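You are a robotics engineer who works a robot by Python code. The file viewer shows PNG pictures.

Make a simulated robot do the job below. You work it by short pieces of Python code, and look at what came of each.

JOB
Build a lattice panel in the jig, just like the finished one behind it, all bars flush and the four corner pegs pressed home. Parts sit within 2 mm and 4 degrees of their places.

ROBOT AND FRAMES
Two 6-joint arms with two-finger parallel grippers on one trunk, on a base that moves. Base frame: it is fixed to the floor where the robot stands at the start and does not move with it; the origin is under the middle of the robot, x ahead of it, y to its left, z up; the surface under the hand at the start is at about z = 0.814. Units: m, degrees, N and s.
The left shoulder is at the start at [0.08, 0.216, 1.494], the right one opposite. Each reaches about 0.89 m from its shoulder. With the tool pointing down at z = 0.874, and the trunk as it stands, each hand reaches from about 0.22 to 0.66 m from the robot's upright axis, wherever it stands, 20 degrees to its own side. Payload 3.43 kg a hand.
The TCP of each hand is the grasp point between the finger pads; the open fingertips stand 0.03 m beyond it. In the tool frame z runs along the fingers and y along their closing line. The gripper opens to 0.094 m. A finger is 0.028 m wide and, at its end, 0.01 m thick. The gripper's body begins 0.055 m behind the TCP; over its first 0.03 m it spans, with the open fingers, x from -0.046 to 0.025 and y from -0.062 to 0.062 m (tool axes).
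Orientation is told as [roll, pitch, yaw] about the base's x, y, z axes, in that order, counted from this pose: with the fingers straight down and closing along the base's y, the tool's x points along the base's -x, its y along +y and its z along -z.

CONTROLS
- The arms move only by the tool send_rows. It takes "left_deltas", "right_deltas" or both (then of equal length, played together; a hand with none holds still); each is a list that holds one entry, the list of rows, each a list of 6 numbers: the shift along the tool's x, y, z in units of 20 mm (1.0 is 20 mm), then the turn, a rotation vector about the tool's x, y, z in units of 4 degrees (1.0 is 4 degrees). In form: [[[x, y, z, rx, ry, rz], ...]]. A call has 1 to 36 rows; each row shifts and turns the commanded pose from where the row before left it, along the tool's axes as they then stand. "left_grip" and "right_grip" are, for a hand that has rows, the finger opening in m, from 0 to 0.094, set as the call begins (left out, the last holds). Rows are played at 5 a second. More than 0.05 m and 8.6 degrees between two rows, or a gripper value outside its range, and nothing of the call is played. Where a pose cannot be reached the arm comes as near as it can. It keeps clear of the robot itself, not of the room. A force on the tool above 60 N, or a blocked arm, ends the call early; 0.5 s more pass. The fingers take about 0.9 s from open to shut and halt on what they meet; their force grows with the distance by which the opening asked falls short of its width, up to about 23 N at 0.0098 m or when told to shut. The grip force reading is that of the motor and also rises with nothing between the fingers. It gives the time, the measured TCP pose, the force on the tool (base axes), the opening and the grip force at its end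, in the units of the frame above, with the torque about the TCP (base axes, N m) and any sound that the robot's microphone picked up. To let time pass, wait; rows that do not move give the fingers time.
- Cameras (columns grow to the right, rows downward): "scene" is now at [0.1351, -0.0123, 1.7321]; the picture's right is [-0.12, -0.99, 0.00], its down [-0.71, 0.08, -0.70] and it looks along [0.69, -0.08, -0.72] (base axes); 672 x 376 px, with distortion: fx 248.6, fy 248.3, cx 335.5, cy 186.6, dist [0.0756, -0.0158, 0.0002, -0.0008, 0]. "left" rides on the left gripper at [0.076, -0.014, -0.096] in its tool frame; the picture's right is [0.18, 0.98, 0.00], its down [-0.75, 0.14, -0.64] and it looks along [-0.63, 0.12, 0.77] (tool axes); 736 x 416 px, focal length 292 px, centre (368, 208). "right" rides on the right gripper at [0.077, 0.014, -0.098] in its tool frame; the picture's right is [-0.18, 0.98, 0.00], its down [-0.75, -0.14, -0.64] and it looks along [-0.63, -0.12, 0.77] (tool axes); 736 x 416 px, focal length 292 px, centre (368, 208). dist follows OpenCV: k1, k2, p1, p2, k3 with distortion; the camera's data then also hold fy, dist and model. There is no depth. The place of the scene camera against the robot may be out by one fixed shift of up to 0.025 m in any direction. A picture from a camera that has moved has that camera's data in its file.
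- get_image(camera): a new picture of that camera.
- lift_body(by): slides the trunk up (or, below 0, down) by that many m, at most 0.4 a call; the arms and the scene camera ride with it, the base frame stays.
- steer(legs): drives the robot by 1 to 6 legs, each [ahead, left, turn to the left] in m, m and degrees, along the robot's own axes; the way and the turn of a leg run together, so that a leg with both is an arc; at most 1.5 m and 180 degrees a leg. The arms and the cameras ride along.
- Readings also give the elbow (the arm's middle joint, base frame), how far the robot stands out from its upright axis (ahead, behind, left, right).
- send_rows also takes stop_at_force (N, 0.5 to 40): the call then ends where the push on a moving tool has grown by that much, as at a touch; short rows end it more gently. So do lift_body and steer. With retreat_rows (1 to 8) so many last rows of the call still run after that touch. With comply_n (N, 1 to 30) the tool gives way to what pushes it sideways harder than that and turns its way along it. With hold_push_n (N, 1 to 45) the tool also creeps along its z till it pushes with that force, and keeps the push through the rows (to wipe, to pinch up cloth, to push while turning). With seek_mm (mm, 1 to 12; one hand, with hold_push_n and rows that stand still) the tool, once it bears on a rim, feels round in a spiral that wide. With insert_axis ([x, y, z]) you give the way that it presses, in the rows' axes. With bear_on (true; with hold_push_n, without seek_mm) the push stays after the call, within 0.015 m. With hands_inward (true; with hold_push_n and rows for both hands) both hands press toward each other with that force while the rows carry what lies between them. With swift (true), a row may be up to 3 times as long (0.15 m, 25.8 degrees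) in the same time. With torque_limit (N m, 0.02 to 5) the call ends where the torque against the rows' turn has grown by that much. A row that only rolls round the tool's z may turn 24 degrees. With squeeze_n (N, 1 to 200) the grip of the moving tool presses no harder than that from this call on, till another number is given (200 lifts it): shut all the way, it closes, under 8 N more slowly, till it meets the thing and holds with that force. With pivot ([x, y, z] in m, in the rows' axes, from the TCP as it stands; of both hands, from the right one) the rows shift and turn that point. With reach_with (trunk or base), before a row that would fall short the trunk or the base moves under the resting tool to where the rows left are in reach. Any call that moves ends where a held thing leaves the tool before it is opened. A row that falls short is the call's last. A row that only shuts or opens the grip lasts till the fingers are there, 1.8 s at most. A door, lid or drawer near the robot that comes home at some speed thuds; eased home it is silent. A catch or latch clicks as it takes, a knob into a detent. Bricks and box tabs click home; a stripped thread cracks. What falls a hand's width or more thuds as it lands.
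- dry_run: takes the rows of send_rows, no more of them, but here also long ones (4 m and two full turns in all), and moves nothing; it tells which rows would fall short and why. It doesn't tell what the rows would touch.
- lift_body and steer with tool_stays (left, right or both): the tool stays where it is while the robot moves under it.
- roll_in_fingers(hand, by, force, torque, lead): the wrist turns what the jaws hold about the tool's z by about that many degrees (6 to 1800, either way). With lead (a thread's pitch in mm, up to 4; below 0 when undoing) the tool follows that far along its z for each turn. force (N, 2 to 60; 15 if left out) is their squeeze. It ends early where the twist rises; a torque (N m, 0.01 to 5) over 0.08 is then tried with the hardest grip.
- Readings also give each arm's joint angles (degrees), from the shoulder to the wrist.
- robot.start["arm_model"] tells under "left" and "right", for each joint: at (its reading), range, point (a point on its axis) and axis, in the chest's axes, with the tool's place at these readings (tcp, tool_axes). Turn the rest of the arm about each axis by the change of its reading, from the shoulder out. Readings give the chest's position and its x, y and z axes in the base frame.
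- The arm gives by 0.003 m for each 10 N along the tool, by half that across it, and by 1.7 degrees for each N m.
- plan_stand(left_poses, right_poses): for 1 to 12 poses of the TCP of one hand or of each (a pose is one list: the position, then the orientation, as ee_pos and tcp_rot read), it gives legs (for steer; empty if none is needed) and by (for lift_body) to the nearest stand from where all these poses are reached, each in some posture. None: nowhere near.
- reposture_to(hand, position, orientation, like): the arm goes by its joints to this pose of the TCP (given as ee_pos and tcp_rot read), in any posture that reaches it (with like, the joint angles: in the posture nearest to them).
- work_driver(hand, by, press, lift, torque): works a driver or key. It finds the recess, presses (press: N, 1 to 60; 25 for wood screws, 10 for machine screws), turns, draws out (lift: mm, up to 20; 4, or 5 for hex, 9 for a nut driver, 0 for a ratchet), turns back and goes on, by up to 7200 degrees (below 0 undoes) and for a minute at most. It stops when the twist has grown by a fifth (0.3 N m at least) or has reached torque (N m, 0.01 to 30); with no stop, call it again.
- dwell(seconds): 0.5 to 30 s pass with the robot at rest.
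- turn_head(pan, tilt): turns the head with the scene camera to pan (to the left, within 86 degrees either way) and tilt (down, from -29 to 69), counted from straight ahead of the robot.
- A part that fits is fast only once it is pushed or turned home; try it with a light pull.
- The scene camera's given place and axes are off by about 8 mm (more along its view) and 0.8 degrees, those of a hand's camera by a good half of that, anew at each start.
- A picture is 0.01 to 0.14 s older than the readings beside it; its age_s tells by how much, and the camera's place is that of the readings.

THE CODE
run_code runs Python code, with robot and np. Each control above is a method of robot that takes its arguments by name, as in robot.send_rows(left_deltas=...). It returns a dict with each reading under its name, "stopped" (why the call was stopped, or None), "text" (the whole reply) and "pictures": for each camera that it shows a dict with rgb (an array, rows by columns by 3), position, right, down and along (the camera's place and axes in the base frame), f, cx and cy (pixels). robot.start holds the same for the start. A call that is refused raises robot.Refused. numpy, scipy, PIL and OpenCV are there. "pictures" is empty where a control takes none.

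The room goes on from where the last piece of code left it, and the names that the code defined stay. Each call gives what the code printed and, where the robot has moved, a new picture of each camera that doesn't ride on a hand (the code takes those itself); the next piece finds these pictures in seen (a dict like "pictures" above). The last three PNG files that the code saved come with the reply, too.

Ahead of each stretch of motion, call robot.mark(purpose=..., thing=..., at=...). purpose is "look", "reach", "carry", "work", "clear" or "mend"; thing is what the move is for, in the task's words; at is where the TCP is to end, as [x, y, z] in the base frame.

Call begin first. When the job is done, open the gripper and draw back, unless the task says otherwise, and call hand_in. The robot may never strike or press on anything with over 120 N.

Request:
begin()

```text
The code runs in /workdir/runs/start0.
time: 0.0
left_ee_pos: [0.5056, 0.1646, 1.0468]
left_tcp_rot: [0.0, 0.1, 0.0]
left_force: [-0.8, -0.6, 0.3]
left_ft_torque: [-0.01, 0.01, 0.01]
left_gripper_width: 0.0941
left_grip_force: 0.1
left_joint angles: [-6.9, 14.3, 0.0, 100.8, 0.0, -115.1, 6.9]
left_elbow: [0.2038, 0.2013, 1.1532]
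right_ee_pos: [0.5114, -0.2065, 1.0199]
right_tcp_rot: [0.1, 0.0, -0.1]
right_force: [0.2, -0.9, -0.4]
right_ft_torque: [0.02, 0.01, -0.04]
right_gripper_width: 0.094
right_grip_force: 0.0
right_joint angles: [-1.4, 13.5, 0.0, 96.9, 0.0, -110.4, 1.4]
right_elbow: [0.1994, -0.2128, 1.1512]
trunk travel left (down, up): [-0.825, 0.015]
robot x, y, heading: [0.0011, 0.0012, 0.2]
stands out: [0.557, 0.332, 0.304, 0.305]
chest position: [0.001, 0.0002, 1.4942]
chest axes: [[1.0, 0.0, -0.0002], [0.0, 1.0, 0.0], [0.0002, 0.0, 1.0]]
head pan, tilt: [-6.7, 45.7]
at 0 s; pictures: scene
```

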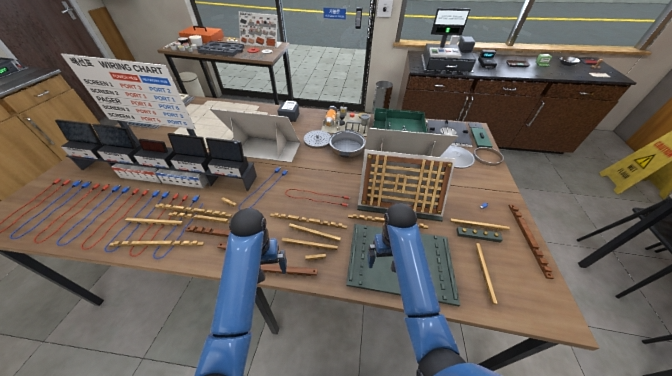

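```python
from PIL import Image
import cv2, os
print(robot.start.keys())
def save(p,name,scale=1,crop=None):
    a=p['rgb'] if isinstance(p,dict) else p
    if crop: a=a[crop[1]:crop[3],crop[0]:crop[2]]
    im=Image.fromarray(np.asarray(a).astype(np.uint8))
    if scale!=1: im=im.resize((int(im.width*scale),int(im.height*scale)),Image.BICUBIC)
    im.save(name)
S0=robot.get_image(camera='scene')
print(S0.keys())
p=S0['pictures']['scene']; print({k:v for k,v in p.items() if k!='rgb'})
L0=robot.get_image(camera='left')['pictures']['left']
R0=robot.get_image(camera='right')['pictures']['right']
save(p,'s0.png',3,(60,100,600,330))
save(L0,'l0.png',2); save(R0,'r0.png',2)
print(robot.start['arm_model'])
```

```text
dict_keys(['stopped', 'text', 'time', 'left_ee_pos', 'left_tcp_rot', 'left_force', 'left_ft_torque', 'left_gripper_width', 'left_grip_force', 'left_joint angles', 'left_elbow', 'right_ee_pos', 'right_tcp_rot', 'right_force', 'right_ft_torque', 'right_gripper_width', 'right_grip_force', 'right_joint angles', 'right_elbow', 'trunk travel left (down, up)', 'robot x, y, heading', 'stands out', 'chest position', 'chest axes', 'head pan, tilt', 'pictures', 'arm_model'])
dict_keys(['stopped', 'text', 'taken', 'pictures'])
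{'position': array([ 0.1351, -0.0123,  1.7321]), 'right': array([-0.1168, -0.9932,  0.    ]), 'down': array([-0.7111,  0.0836, -0.6981]), 'along': array([ 0.6933, -0.0816, -0.716 ]), 'f': 248.6, 'cx': 335.5, 'cy': 186.6, 'fy': 248.3, 'dist': array([ 0.0756, -0.0158,  0.0002, -0.0008,  0.    ]), 'model': 'radial', 'age_s': 0.038}
{'left': {'at': [-6.89, 14.31, 0.0, 100.78, 0.0, -115.09, 6.89], 'range': [[-107.0, 107.0], [-66.0, 124.0], [0.0, 0.0], [2.0, 147.0], [-164.0, 164.0], [-115.0, 115.0], [-172.0, 172.0]], 'point': [[0.0796, 0.2156, 0.1021], [0.0797, 0.2156, 0.0002], [0.1064, 0.2124, -0.1051], [0.2043, 0.2006, -0.3418], [0.3112, 0.1877, -0.3322], [0.5053, 0.1642, -0.2406], [0.5053, 0.1642, -0.3106]], 'axis': [[-0.0002, 0.0, 1.0], [-0.12, -0.9928, 0.0], [0.0, 0.0, 0.0], [-0.12, -0.9928, 0.0], [-0.899, 0.1086, -0.4242], [-0.1199, -0.9928, -0.0001], [-0.0002, 0.0, 1.0]], 'slides': [False, False, False, False, False, False, False], 'tcp': [0.5054, 0.1642, -0.4456], 'tool_axes': [[-1.0, 0.0, -0.0002], [0.0, 1.0, 0.0], [0.0002, 0.0, -1.0]]}, 'right': {'at': [-1.41, 13.48, 0.0, 96.95, 0.0, -110.43, 1.41], 'range': [[-107.0, 107.0], [-66.0, 124.0], [0.0, 0.0], [2.0, 147.0], [-164.0, 164.0], [-115.0, 115.0], [-172.0, 172.0]], 'point': [[0.0796, -0.2156, 0.1021], [0.0797, -0.2156, 0.0002], [0.105, -0.215, -0.1055], [0.2002, -0.2127, -0.3436], [0.3083, -0.21, -0.3427], [0.5106, -0.205, -0.2673], [0.5106, -0.205, -0.3373]], 'axis': [[0.0002, 0.0, -1.0], [0.0246, -0.9997, 0.0], [0.0, 0.0, 0.0], [0.0246, -0.9997, 0.0], [0.9367, 0.0231, 0.3493], [0.0246, -0.9997, 0.0001], [0.0002, -0.0001, -1.0]], 'slides': [False, False, False, False, False, False, False], 'tcp': [0.5106, -0.205, -0.4723], 'tool_axes': [[-1.0, 0.0, -0.0002], [0.0, 1.0, -0.0001], [0.0002, -0.0001, -1.0]]}}
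at 0 s; pictures: s0.png, l0.png, r0.png
```

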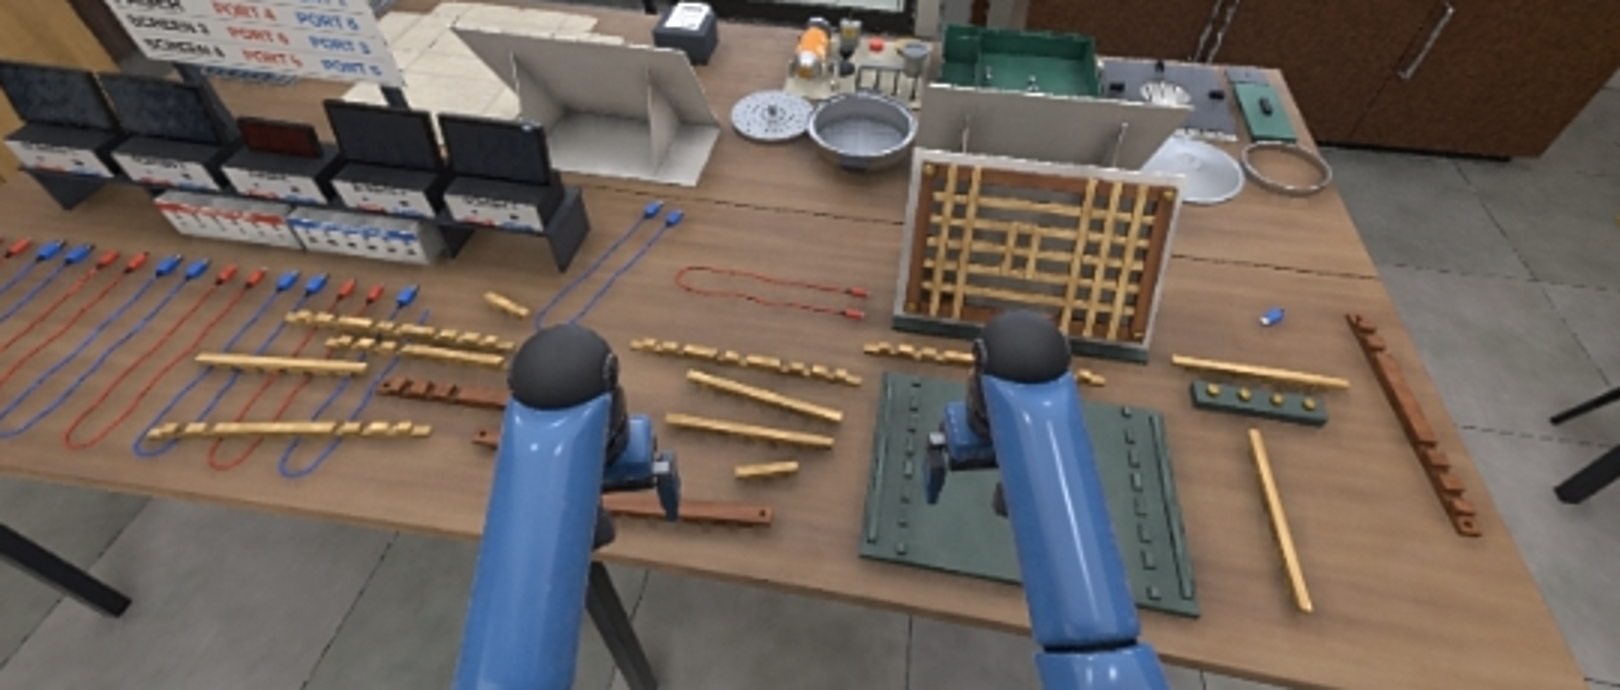

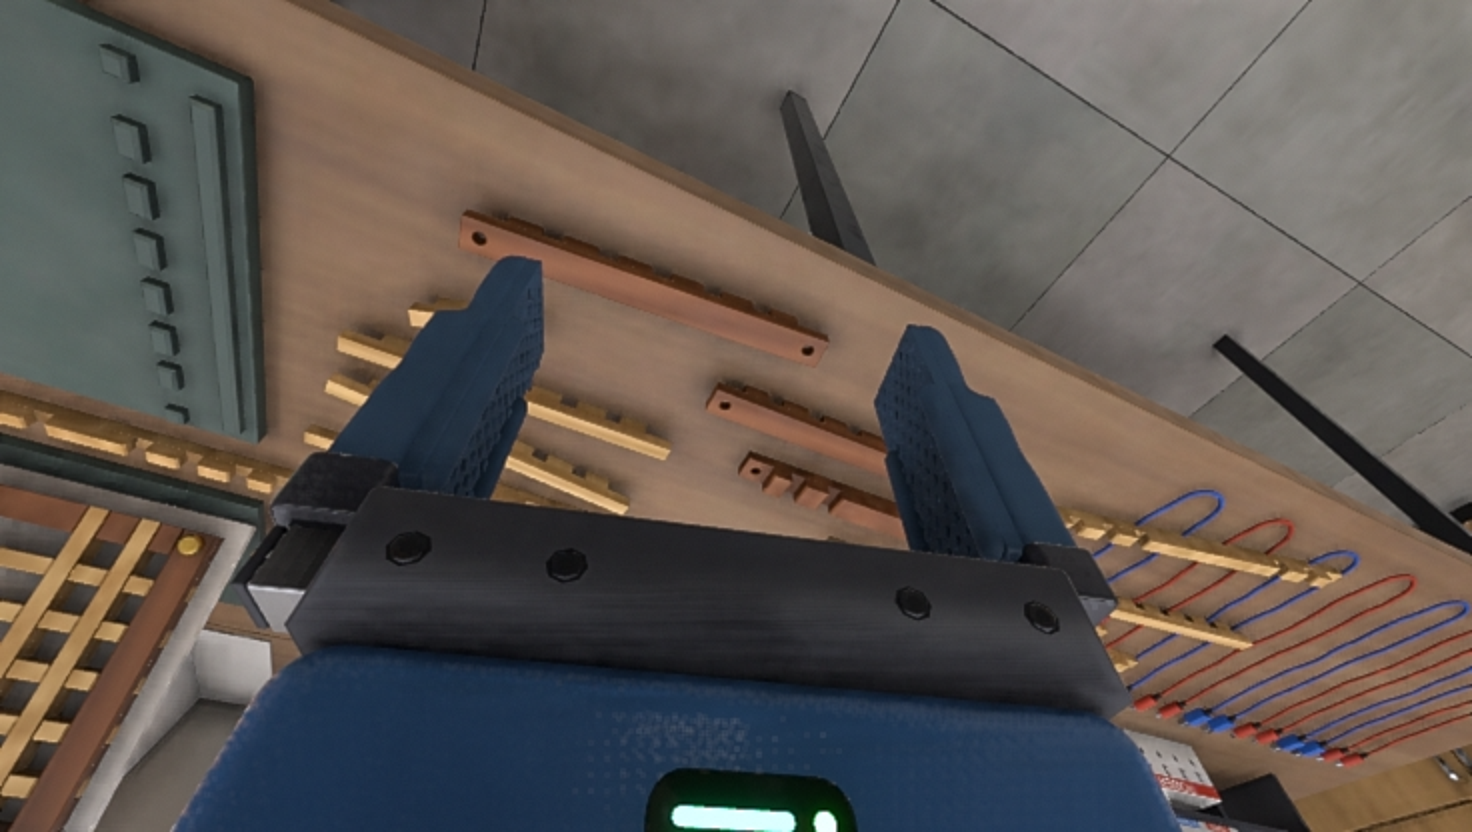

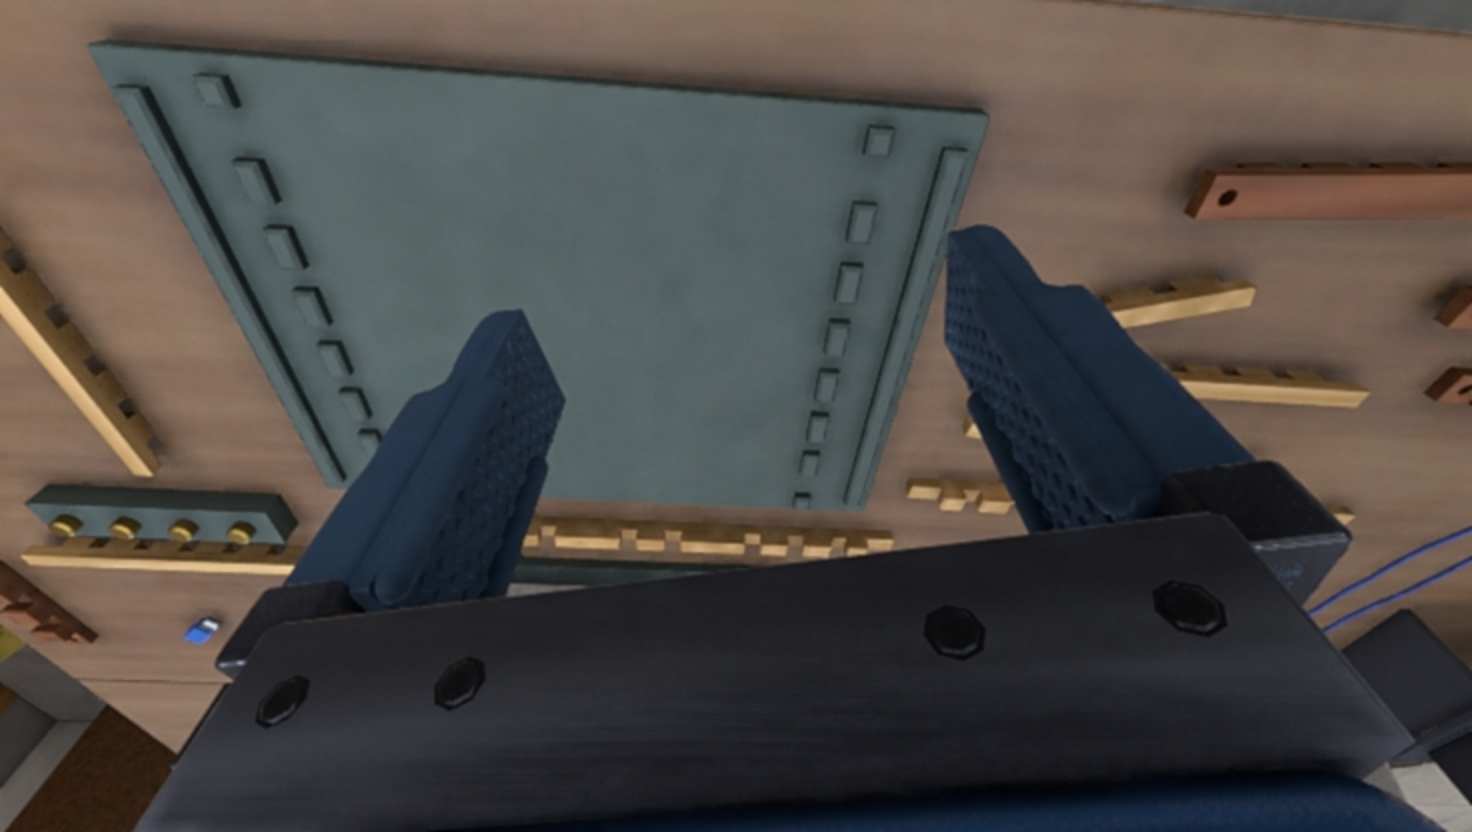

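```python
def grab(cam,n=1):
    ps=[robot.get_image(camera=cam)['pictures'][cam] for i in range(n)]
    p=dict(ps[-1]); p['rgb']=np.mean([q['rgb'].astype(np.float32) for q in ps],axis=0); return p
SA=grab('scene',8)
def save(p,name,scale=1,crop=None,rot=False):
    a=p['rgb'] if isinstance(p,dict) else p
    if crop: a=a[crop[1]:crop[3],crop[0]:crop[2]]
    if rot: a=a[::-1,::-1]
    im=Image.fromarray(np.clip(np.asarray(a),0,255).astype(np.uint8))
    if scale!=1: im=im.resize((int(im.width*scale),int(im.height*scale)),Image.LANCZOS)
    im.save(name)
save(SA,'a.png',10,(350,140,470,230))
save(SA,'b.png',6,(95,180,355,290))
save(SA,'c.png',6,(335,190,575,320))
```

```text
at 0 s; pictures: a.png, b.png, c.png
```

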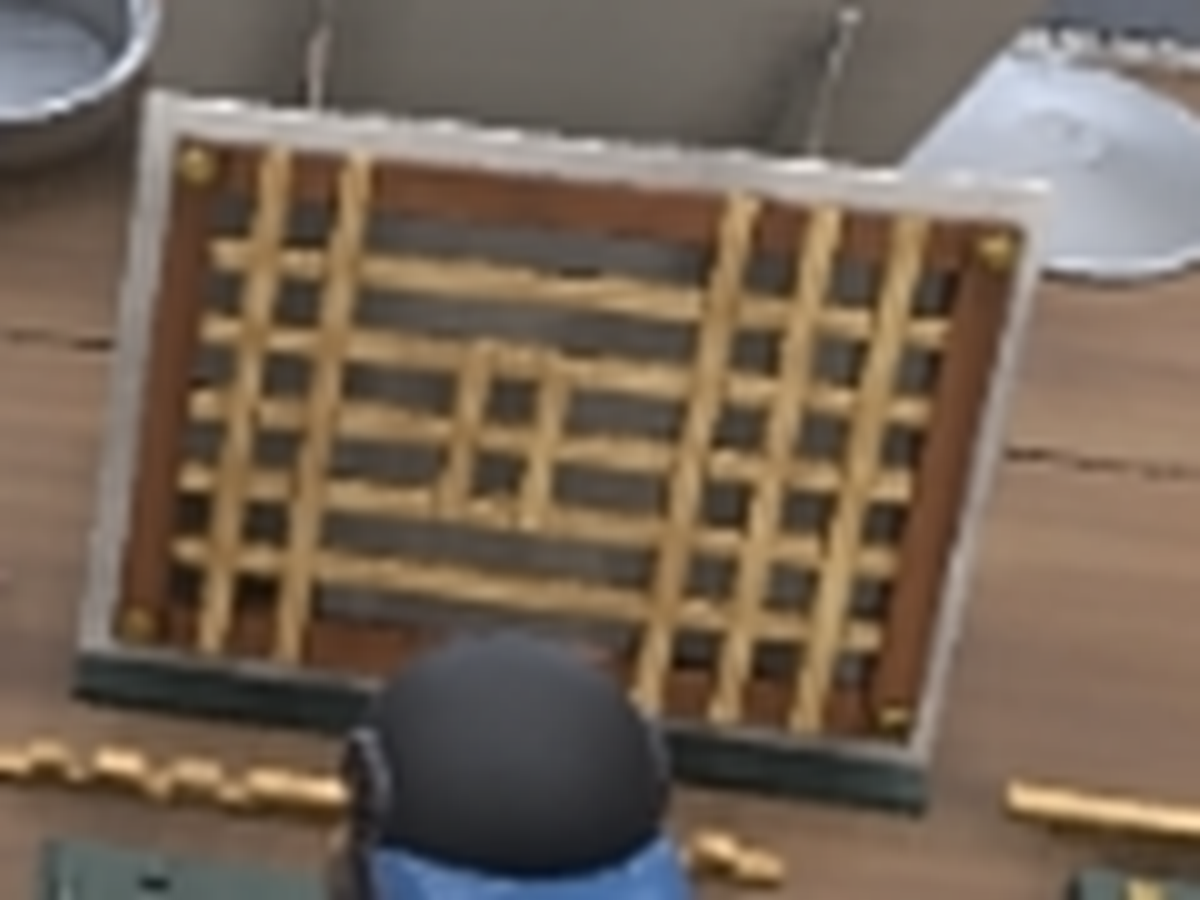

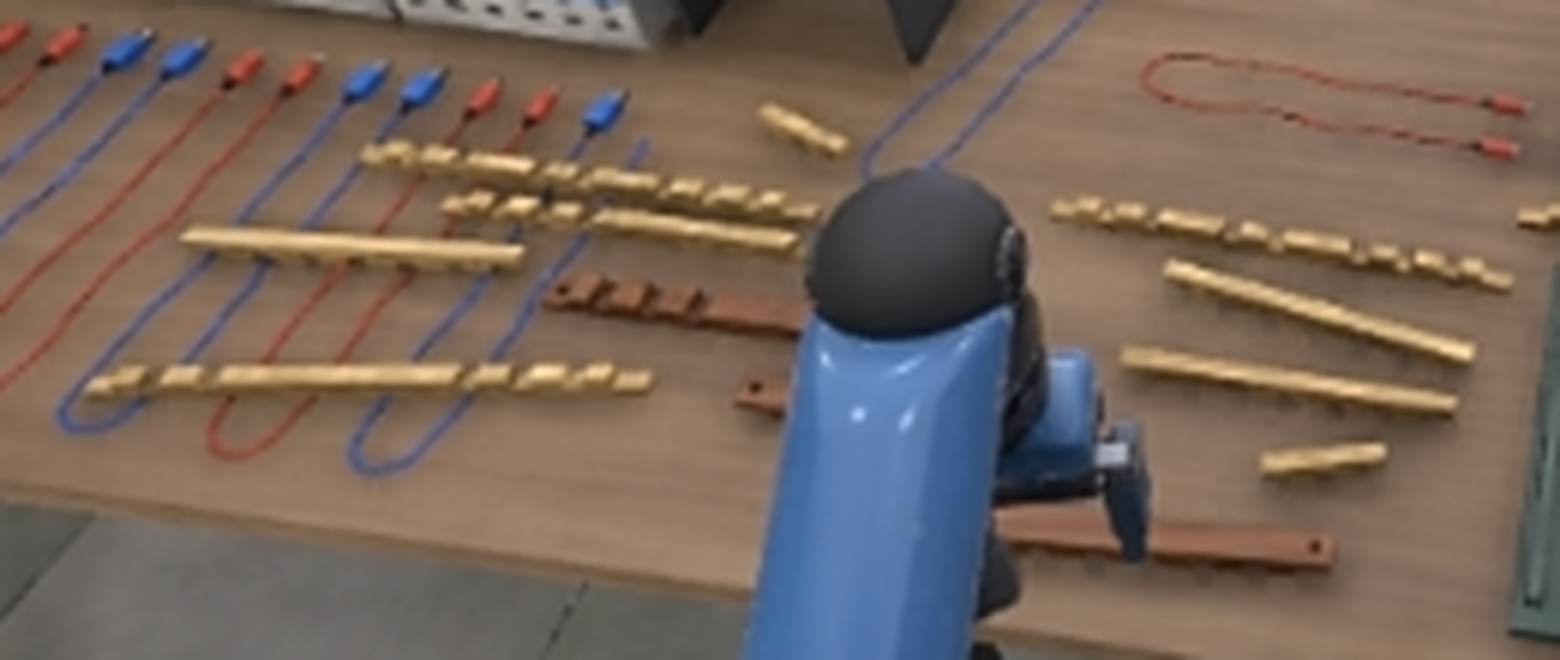

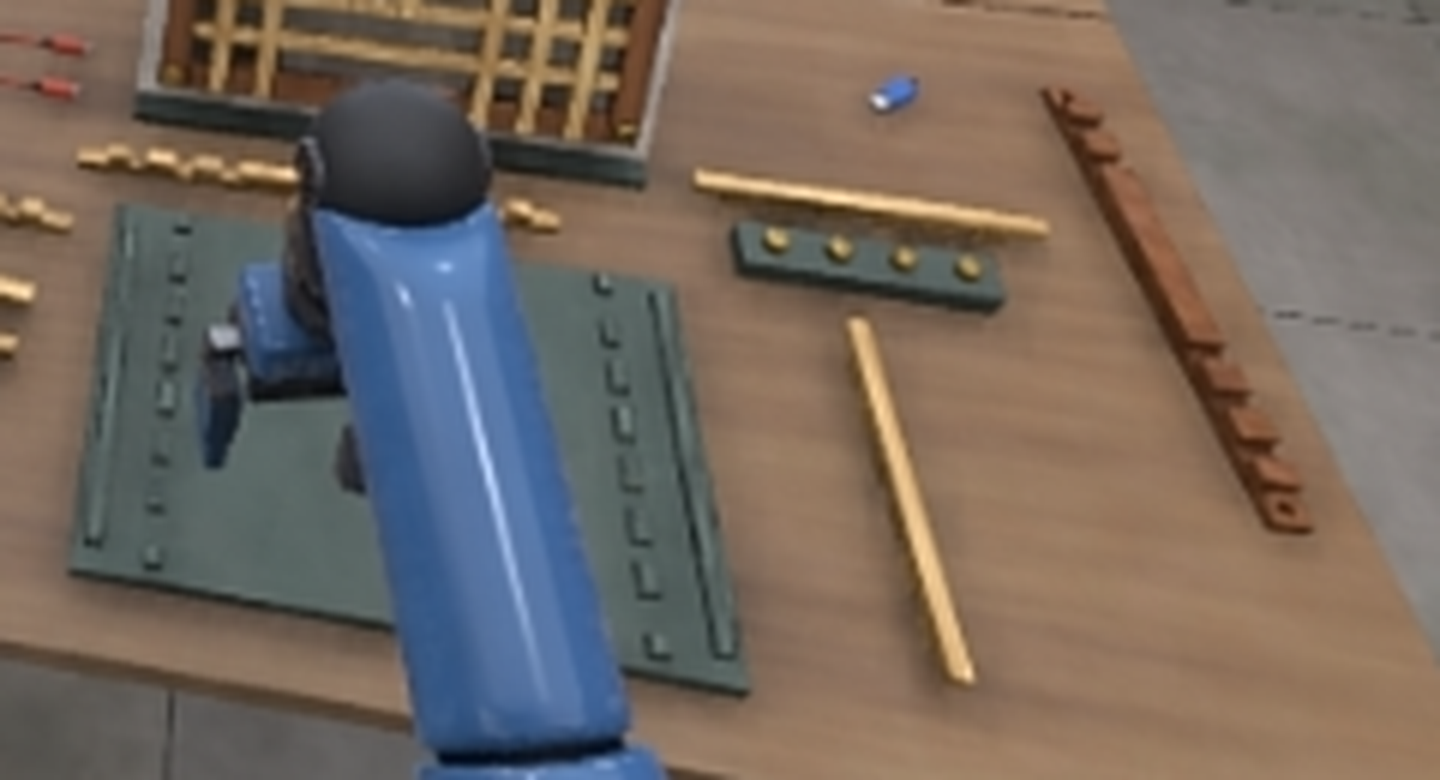

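```python
from scipy.spatial.transform import Rotation as Rot
def camR(p): 
    R=np.array([p['right'],p['down'],p['along']],float)
    U,S,Vt=np.linalg.svd(R); return U@Vt
def proj(p,X):
    X=np.asarray(X,float); c=(X-np.asarray(p['position']))@camR(p).T
    x=c[...,0]/c[...,2]; y=c[...,1]/c[...,2]
    if 'dist' in p and p['dist'] is not None:
        k1,k2,p1,p2,k3=p['dist']; r2=x*x+y*y; d=1+k1*r2+k2*r2*r2+k3*r2**3
        x,y=x*d+2*p1*x*y+p2*(r2+2*x*x), y*d+p1*(r2+2*y*y)+2*p2*x*y
    u=p['f']*x+p['cx']; v=p.get('fy',p['f'])*y+p['cy']
    u=np.where(c[...,2]>0,u,-1e4)
    return np.stack([u,v],-1)
def ray(p,uv):
    uv=np.asarray(uv,float).reshape(-1,2)
    K=np.array([[p['f'],0,p['cx']],[0,p.get('fy',p['f']),p['cy']],[0,0,1]])
    if 'dist' in p and p['dist'] is not None:
        n=cv2.undistortPointsIter(uv.reshape(-1,1,2),K,np.asarray(p['dist'],float),None,None,(3,50,1e-9)).reshape(-1,2)
    else: n=(uv-[p['cx'],p['cy']])/p['f']
    d=np.c_[n,np.ones(len(n))]@camR(p); return d/np.linalg.norm(d,axis=1,keepdims=True)
def unproj(p,uv,z):
    d=ray(p,uv); o=np.asarray(p['position']); t=(z-o[2])/d[:,2]; return o+d*t[:,None]
def tri(obs):
    A=np.zeros((3,3));b=np.zeros(3)
    for p,uv in obs:
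        d=ray(p,uv)[0]; M=np.eye(3)-np.outer(d,d); A+=M; b+=M@np.asarray(p['position'])
    X=np.linalg.solve(A,b); return X,[np.round(proj(p,X)-uv,1) for p,uv in obs]
def ortho(p,xr,yr,z,res=0.001,grid=0.05,name=None):
    xs=np.arange(xr[1],xr[0],-res); ys=np.arange(yr[1],yr[0],-res)
    X=np.stack([np.repeat(xs[:,None],len(ys),1),np.repeat(ys[None],len(xs),0),np.full((len(xs),len(ys)),z)],-1)
    uv=proj(p,X).astype(np.float32)
    im=cv2.remap(np.asarray(p['rgb'],np.float32),uv[...,0],uv[...,1],cv2.INTER_CUBIC)
    im=np.ascontiguousarray(np.clip(im,0,255).astype(np.uint8))
    if grid:
        for x in np.arange(np.ceil(xr[0]/grid)*grid,xr[1],grid):
            r=int(round((xr[1]-x)/res)); cv2.putText(im,'%.3g'%x,(2,r-2),0,0.45,(255,255,255),1)
            for y in np.arange(np.ceil(yr[0]/grid)*grid,yr[1],grid):
                c=int(round((yr[1]-y)/res)); cv2.drawMarker(im,(c,r),(0,255,255),cv2.MARKER_CROSS,7,1)
        for y in np.arange(np.ceil(yr[0]/grid)*grid,yr[1],grid):
            c=int(round((yr[1]-y)/res)); cv2.putText(im,'%.3g'%round(y,4),(c-14,12),0,0.42,(255,255,255),1)
    if name: Image.fromarray(im).save(name)
    return im
LA=grab('left',6); RA=grab('right',6)
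print({k:v for k,v in LA.items() if k!='rgb'});print({k:v for k,v in RA.items() if k!='rgb'})
ortho(SA,(0.3,1.0),(-0.95,0.95),0.82,0.0012,0.1,'a.png')
ortho(LA,(0.3,0.9),(-0.3,0.9),0.82,0.0008,0.05,'b.png')
ortho(RA,(0.3,0.9),(-0.8,0.3),0.82,0.0007,0.05,'c.png')
```

```text
{'position': array([0.4307, 0.149 , 1.144 ]), 'right': array([-1.843e-01,  9.829e-01,  8.000e-04]), 'down': array([0.7537, 0.1408, 0.6419]), 'along': array([ 0.6309,  0.1188, -0.7667]), 'f': 292.3, 'cx': 368.0, 'cy': 208.0, 'age_s': 0.029}
{'position': array([ 0.4355, -0.19  ,  1.1191]), 'right': array([ 0.1844,  0.9828, -0.001 ]), 'down': array([ 0.7533, -0.1407,  0.6423]), 'along': array([ 0.6311, -0.1193, -0.7664]), 'f': 292.3, 'cx': 368.0, 'cy': 208.0, 'age_s': 0.038}
at 0 s; pictures: a.png, b.png, c.png
```

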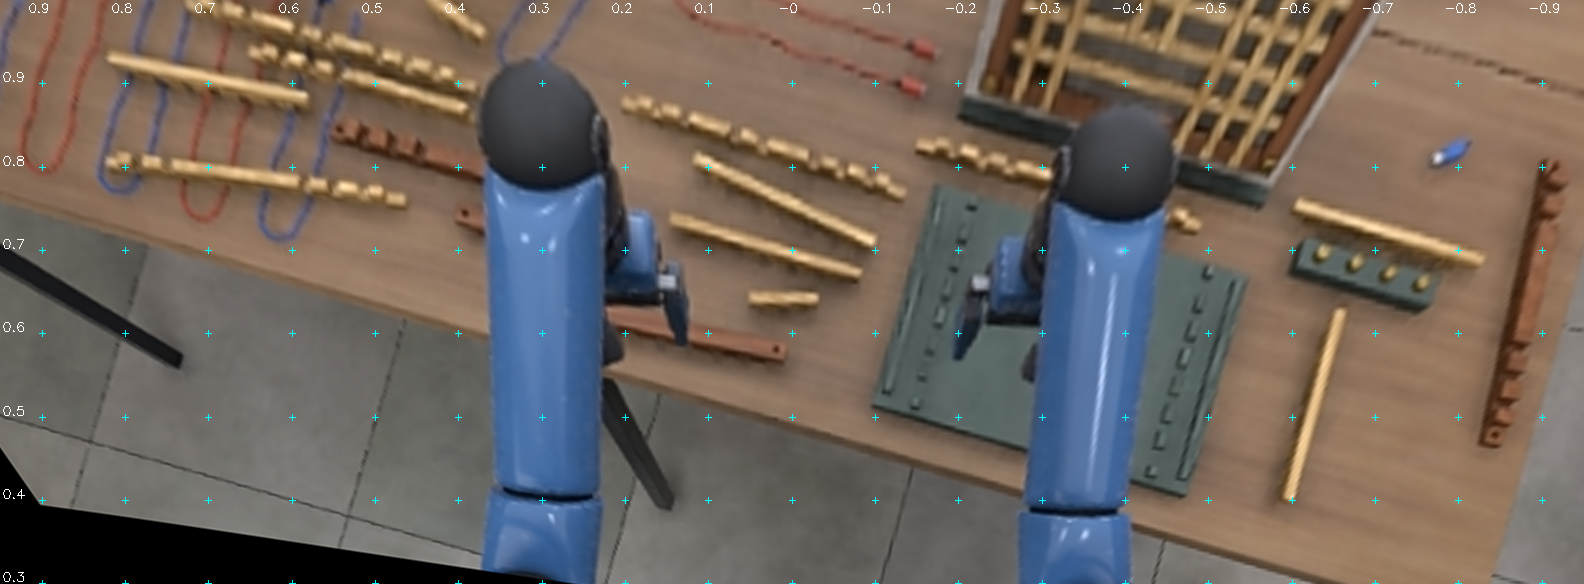

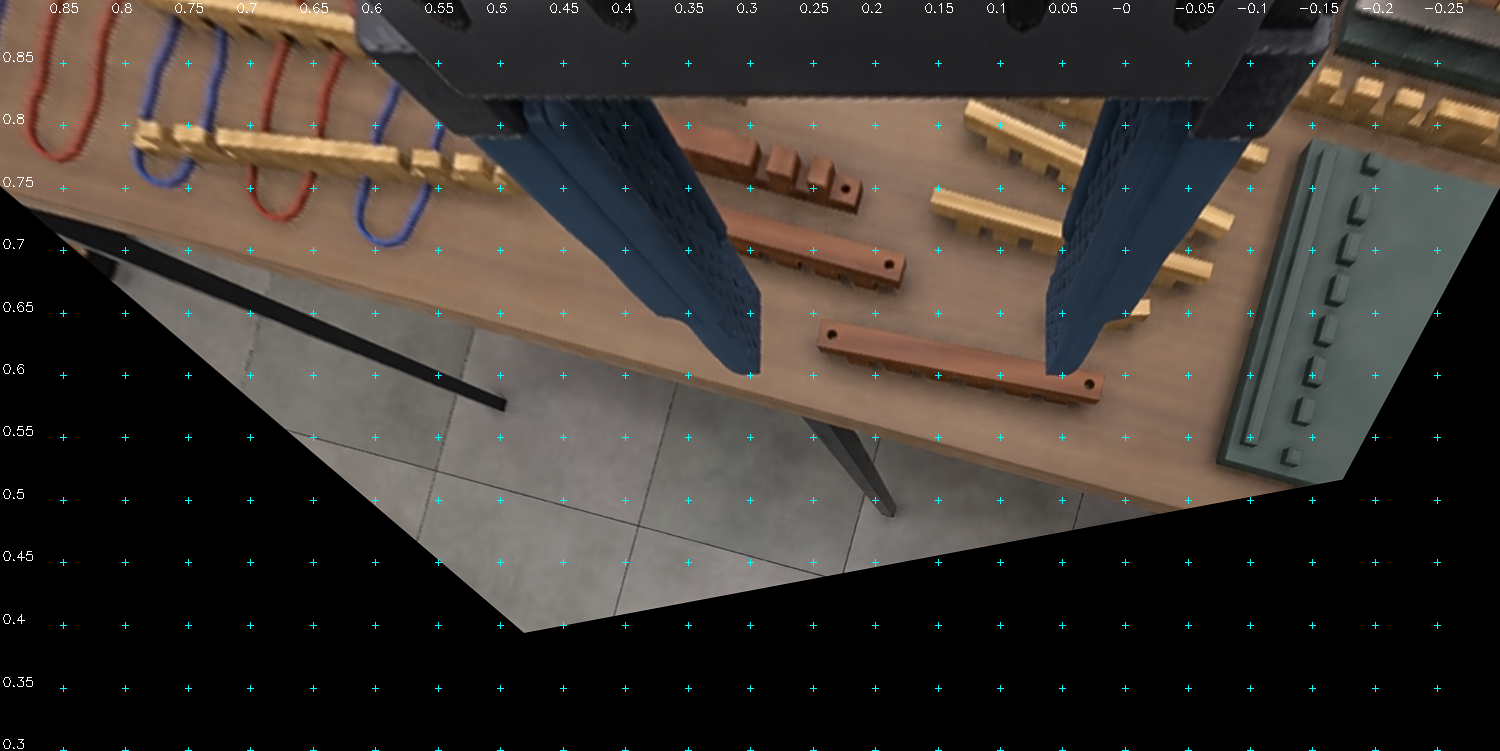

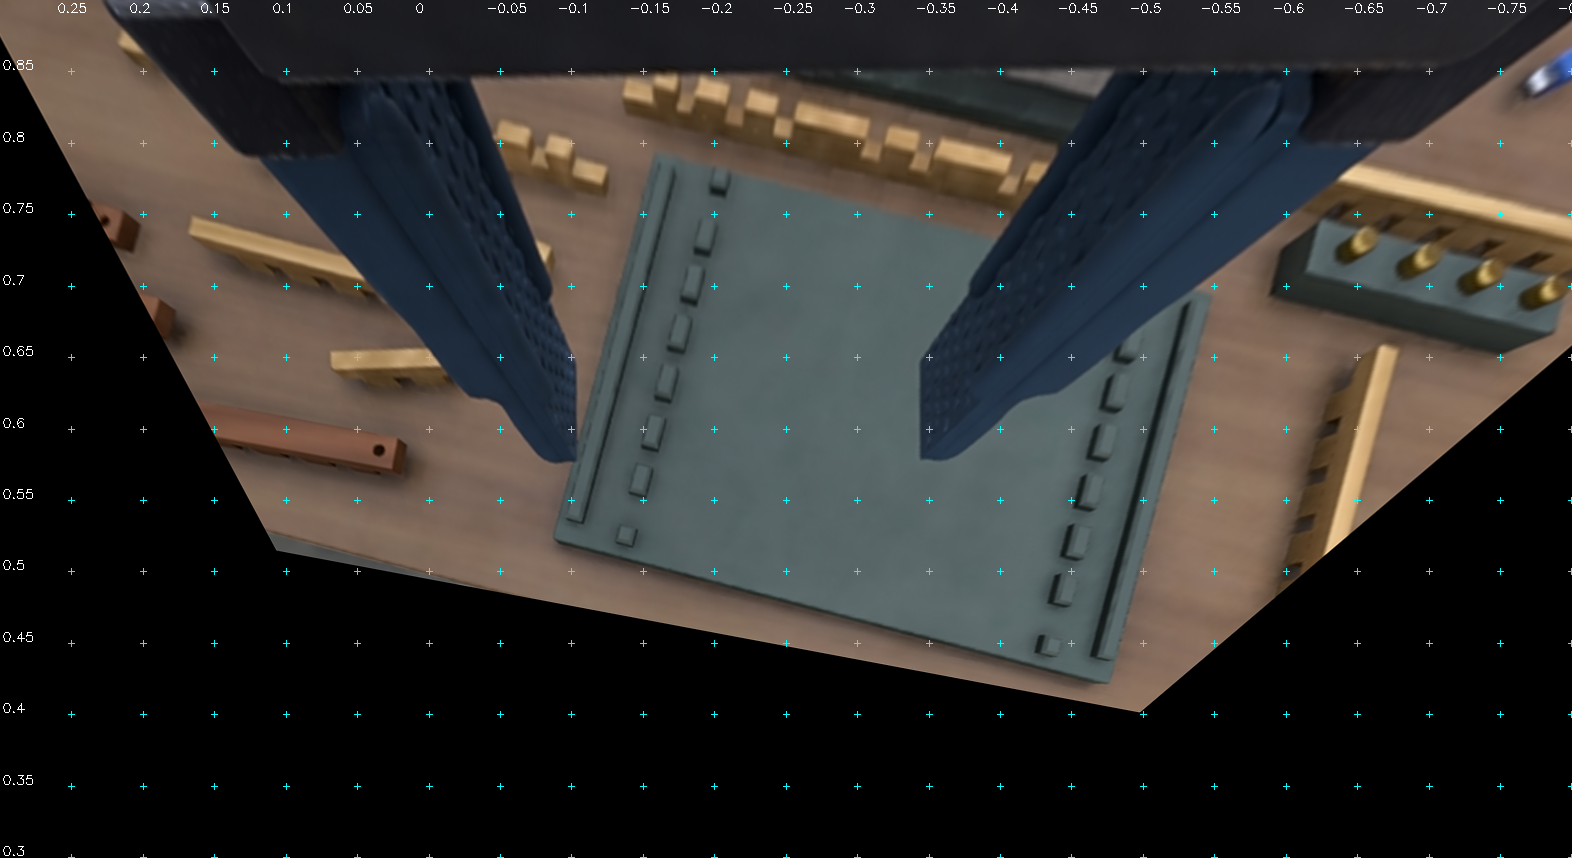

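```python
save(RA,'a.png',5,(400,40,700,290),rot=True)
save(RA,'b.png',5,(0,10,300,330),rot=True)
save(LA,'c.png',5,(0,0,340,270),rot=True)
r=robot.start
for k in r:
    if k not in('pictures','arm_model','text'): print(k,r[k])
```

```text
stopped None
time 0.0
left_ee_pos [0.5056, 0.1646, 1.0468]
left_tcp_rot [0.0, 0.1, 0.0]
left_force [-0.8, -0.6, 0.3]
left_ft_torque [-0.01, 0.01, 0.01]
left_gripper_width 0.0941
left_grip_force 0.1
left_joint angles [-6.9, 14.3, 0.0, 100.8, 0.0, -115.1, 6.9]
left_elbow [0.2038, 0.2013, 1.1532]
right_ee_pos [0.5114, -0.2065, 1.0199]
right_tcp_rot [0.1, 0.0, -0.1]
right_force [0.2, -0.9, -0.4]
right_ft_torque [0.02, 0.01, -0.04]
right_gripper_width 0.094
right_grip_force 0.0
right_joint angles [-1.4, 13.5, 0.0, 96.9, 0.0, -110.4, 1.4]
right_elbow [0.1994, -0.2128, 1.1512]
trunk travel left (down, up) [-0.825, 0.015]
robot x, y, heading [0.0011, 0.0012, 0.2]
stands out [0.557, 0.332, 0.304, 0.305]
chest position [0.001, 0.0002, 1.4942]
chest axes [[1.0, 0.0, -0.0002], [0.0, 1.0, 0.0], [0.0002, 0.0, 1.0]]
head pan, tilt [-6.7, 45.7]
at 0 s; pictures: a.png, b.png, c.png
```

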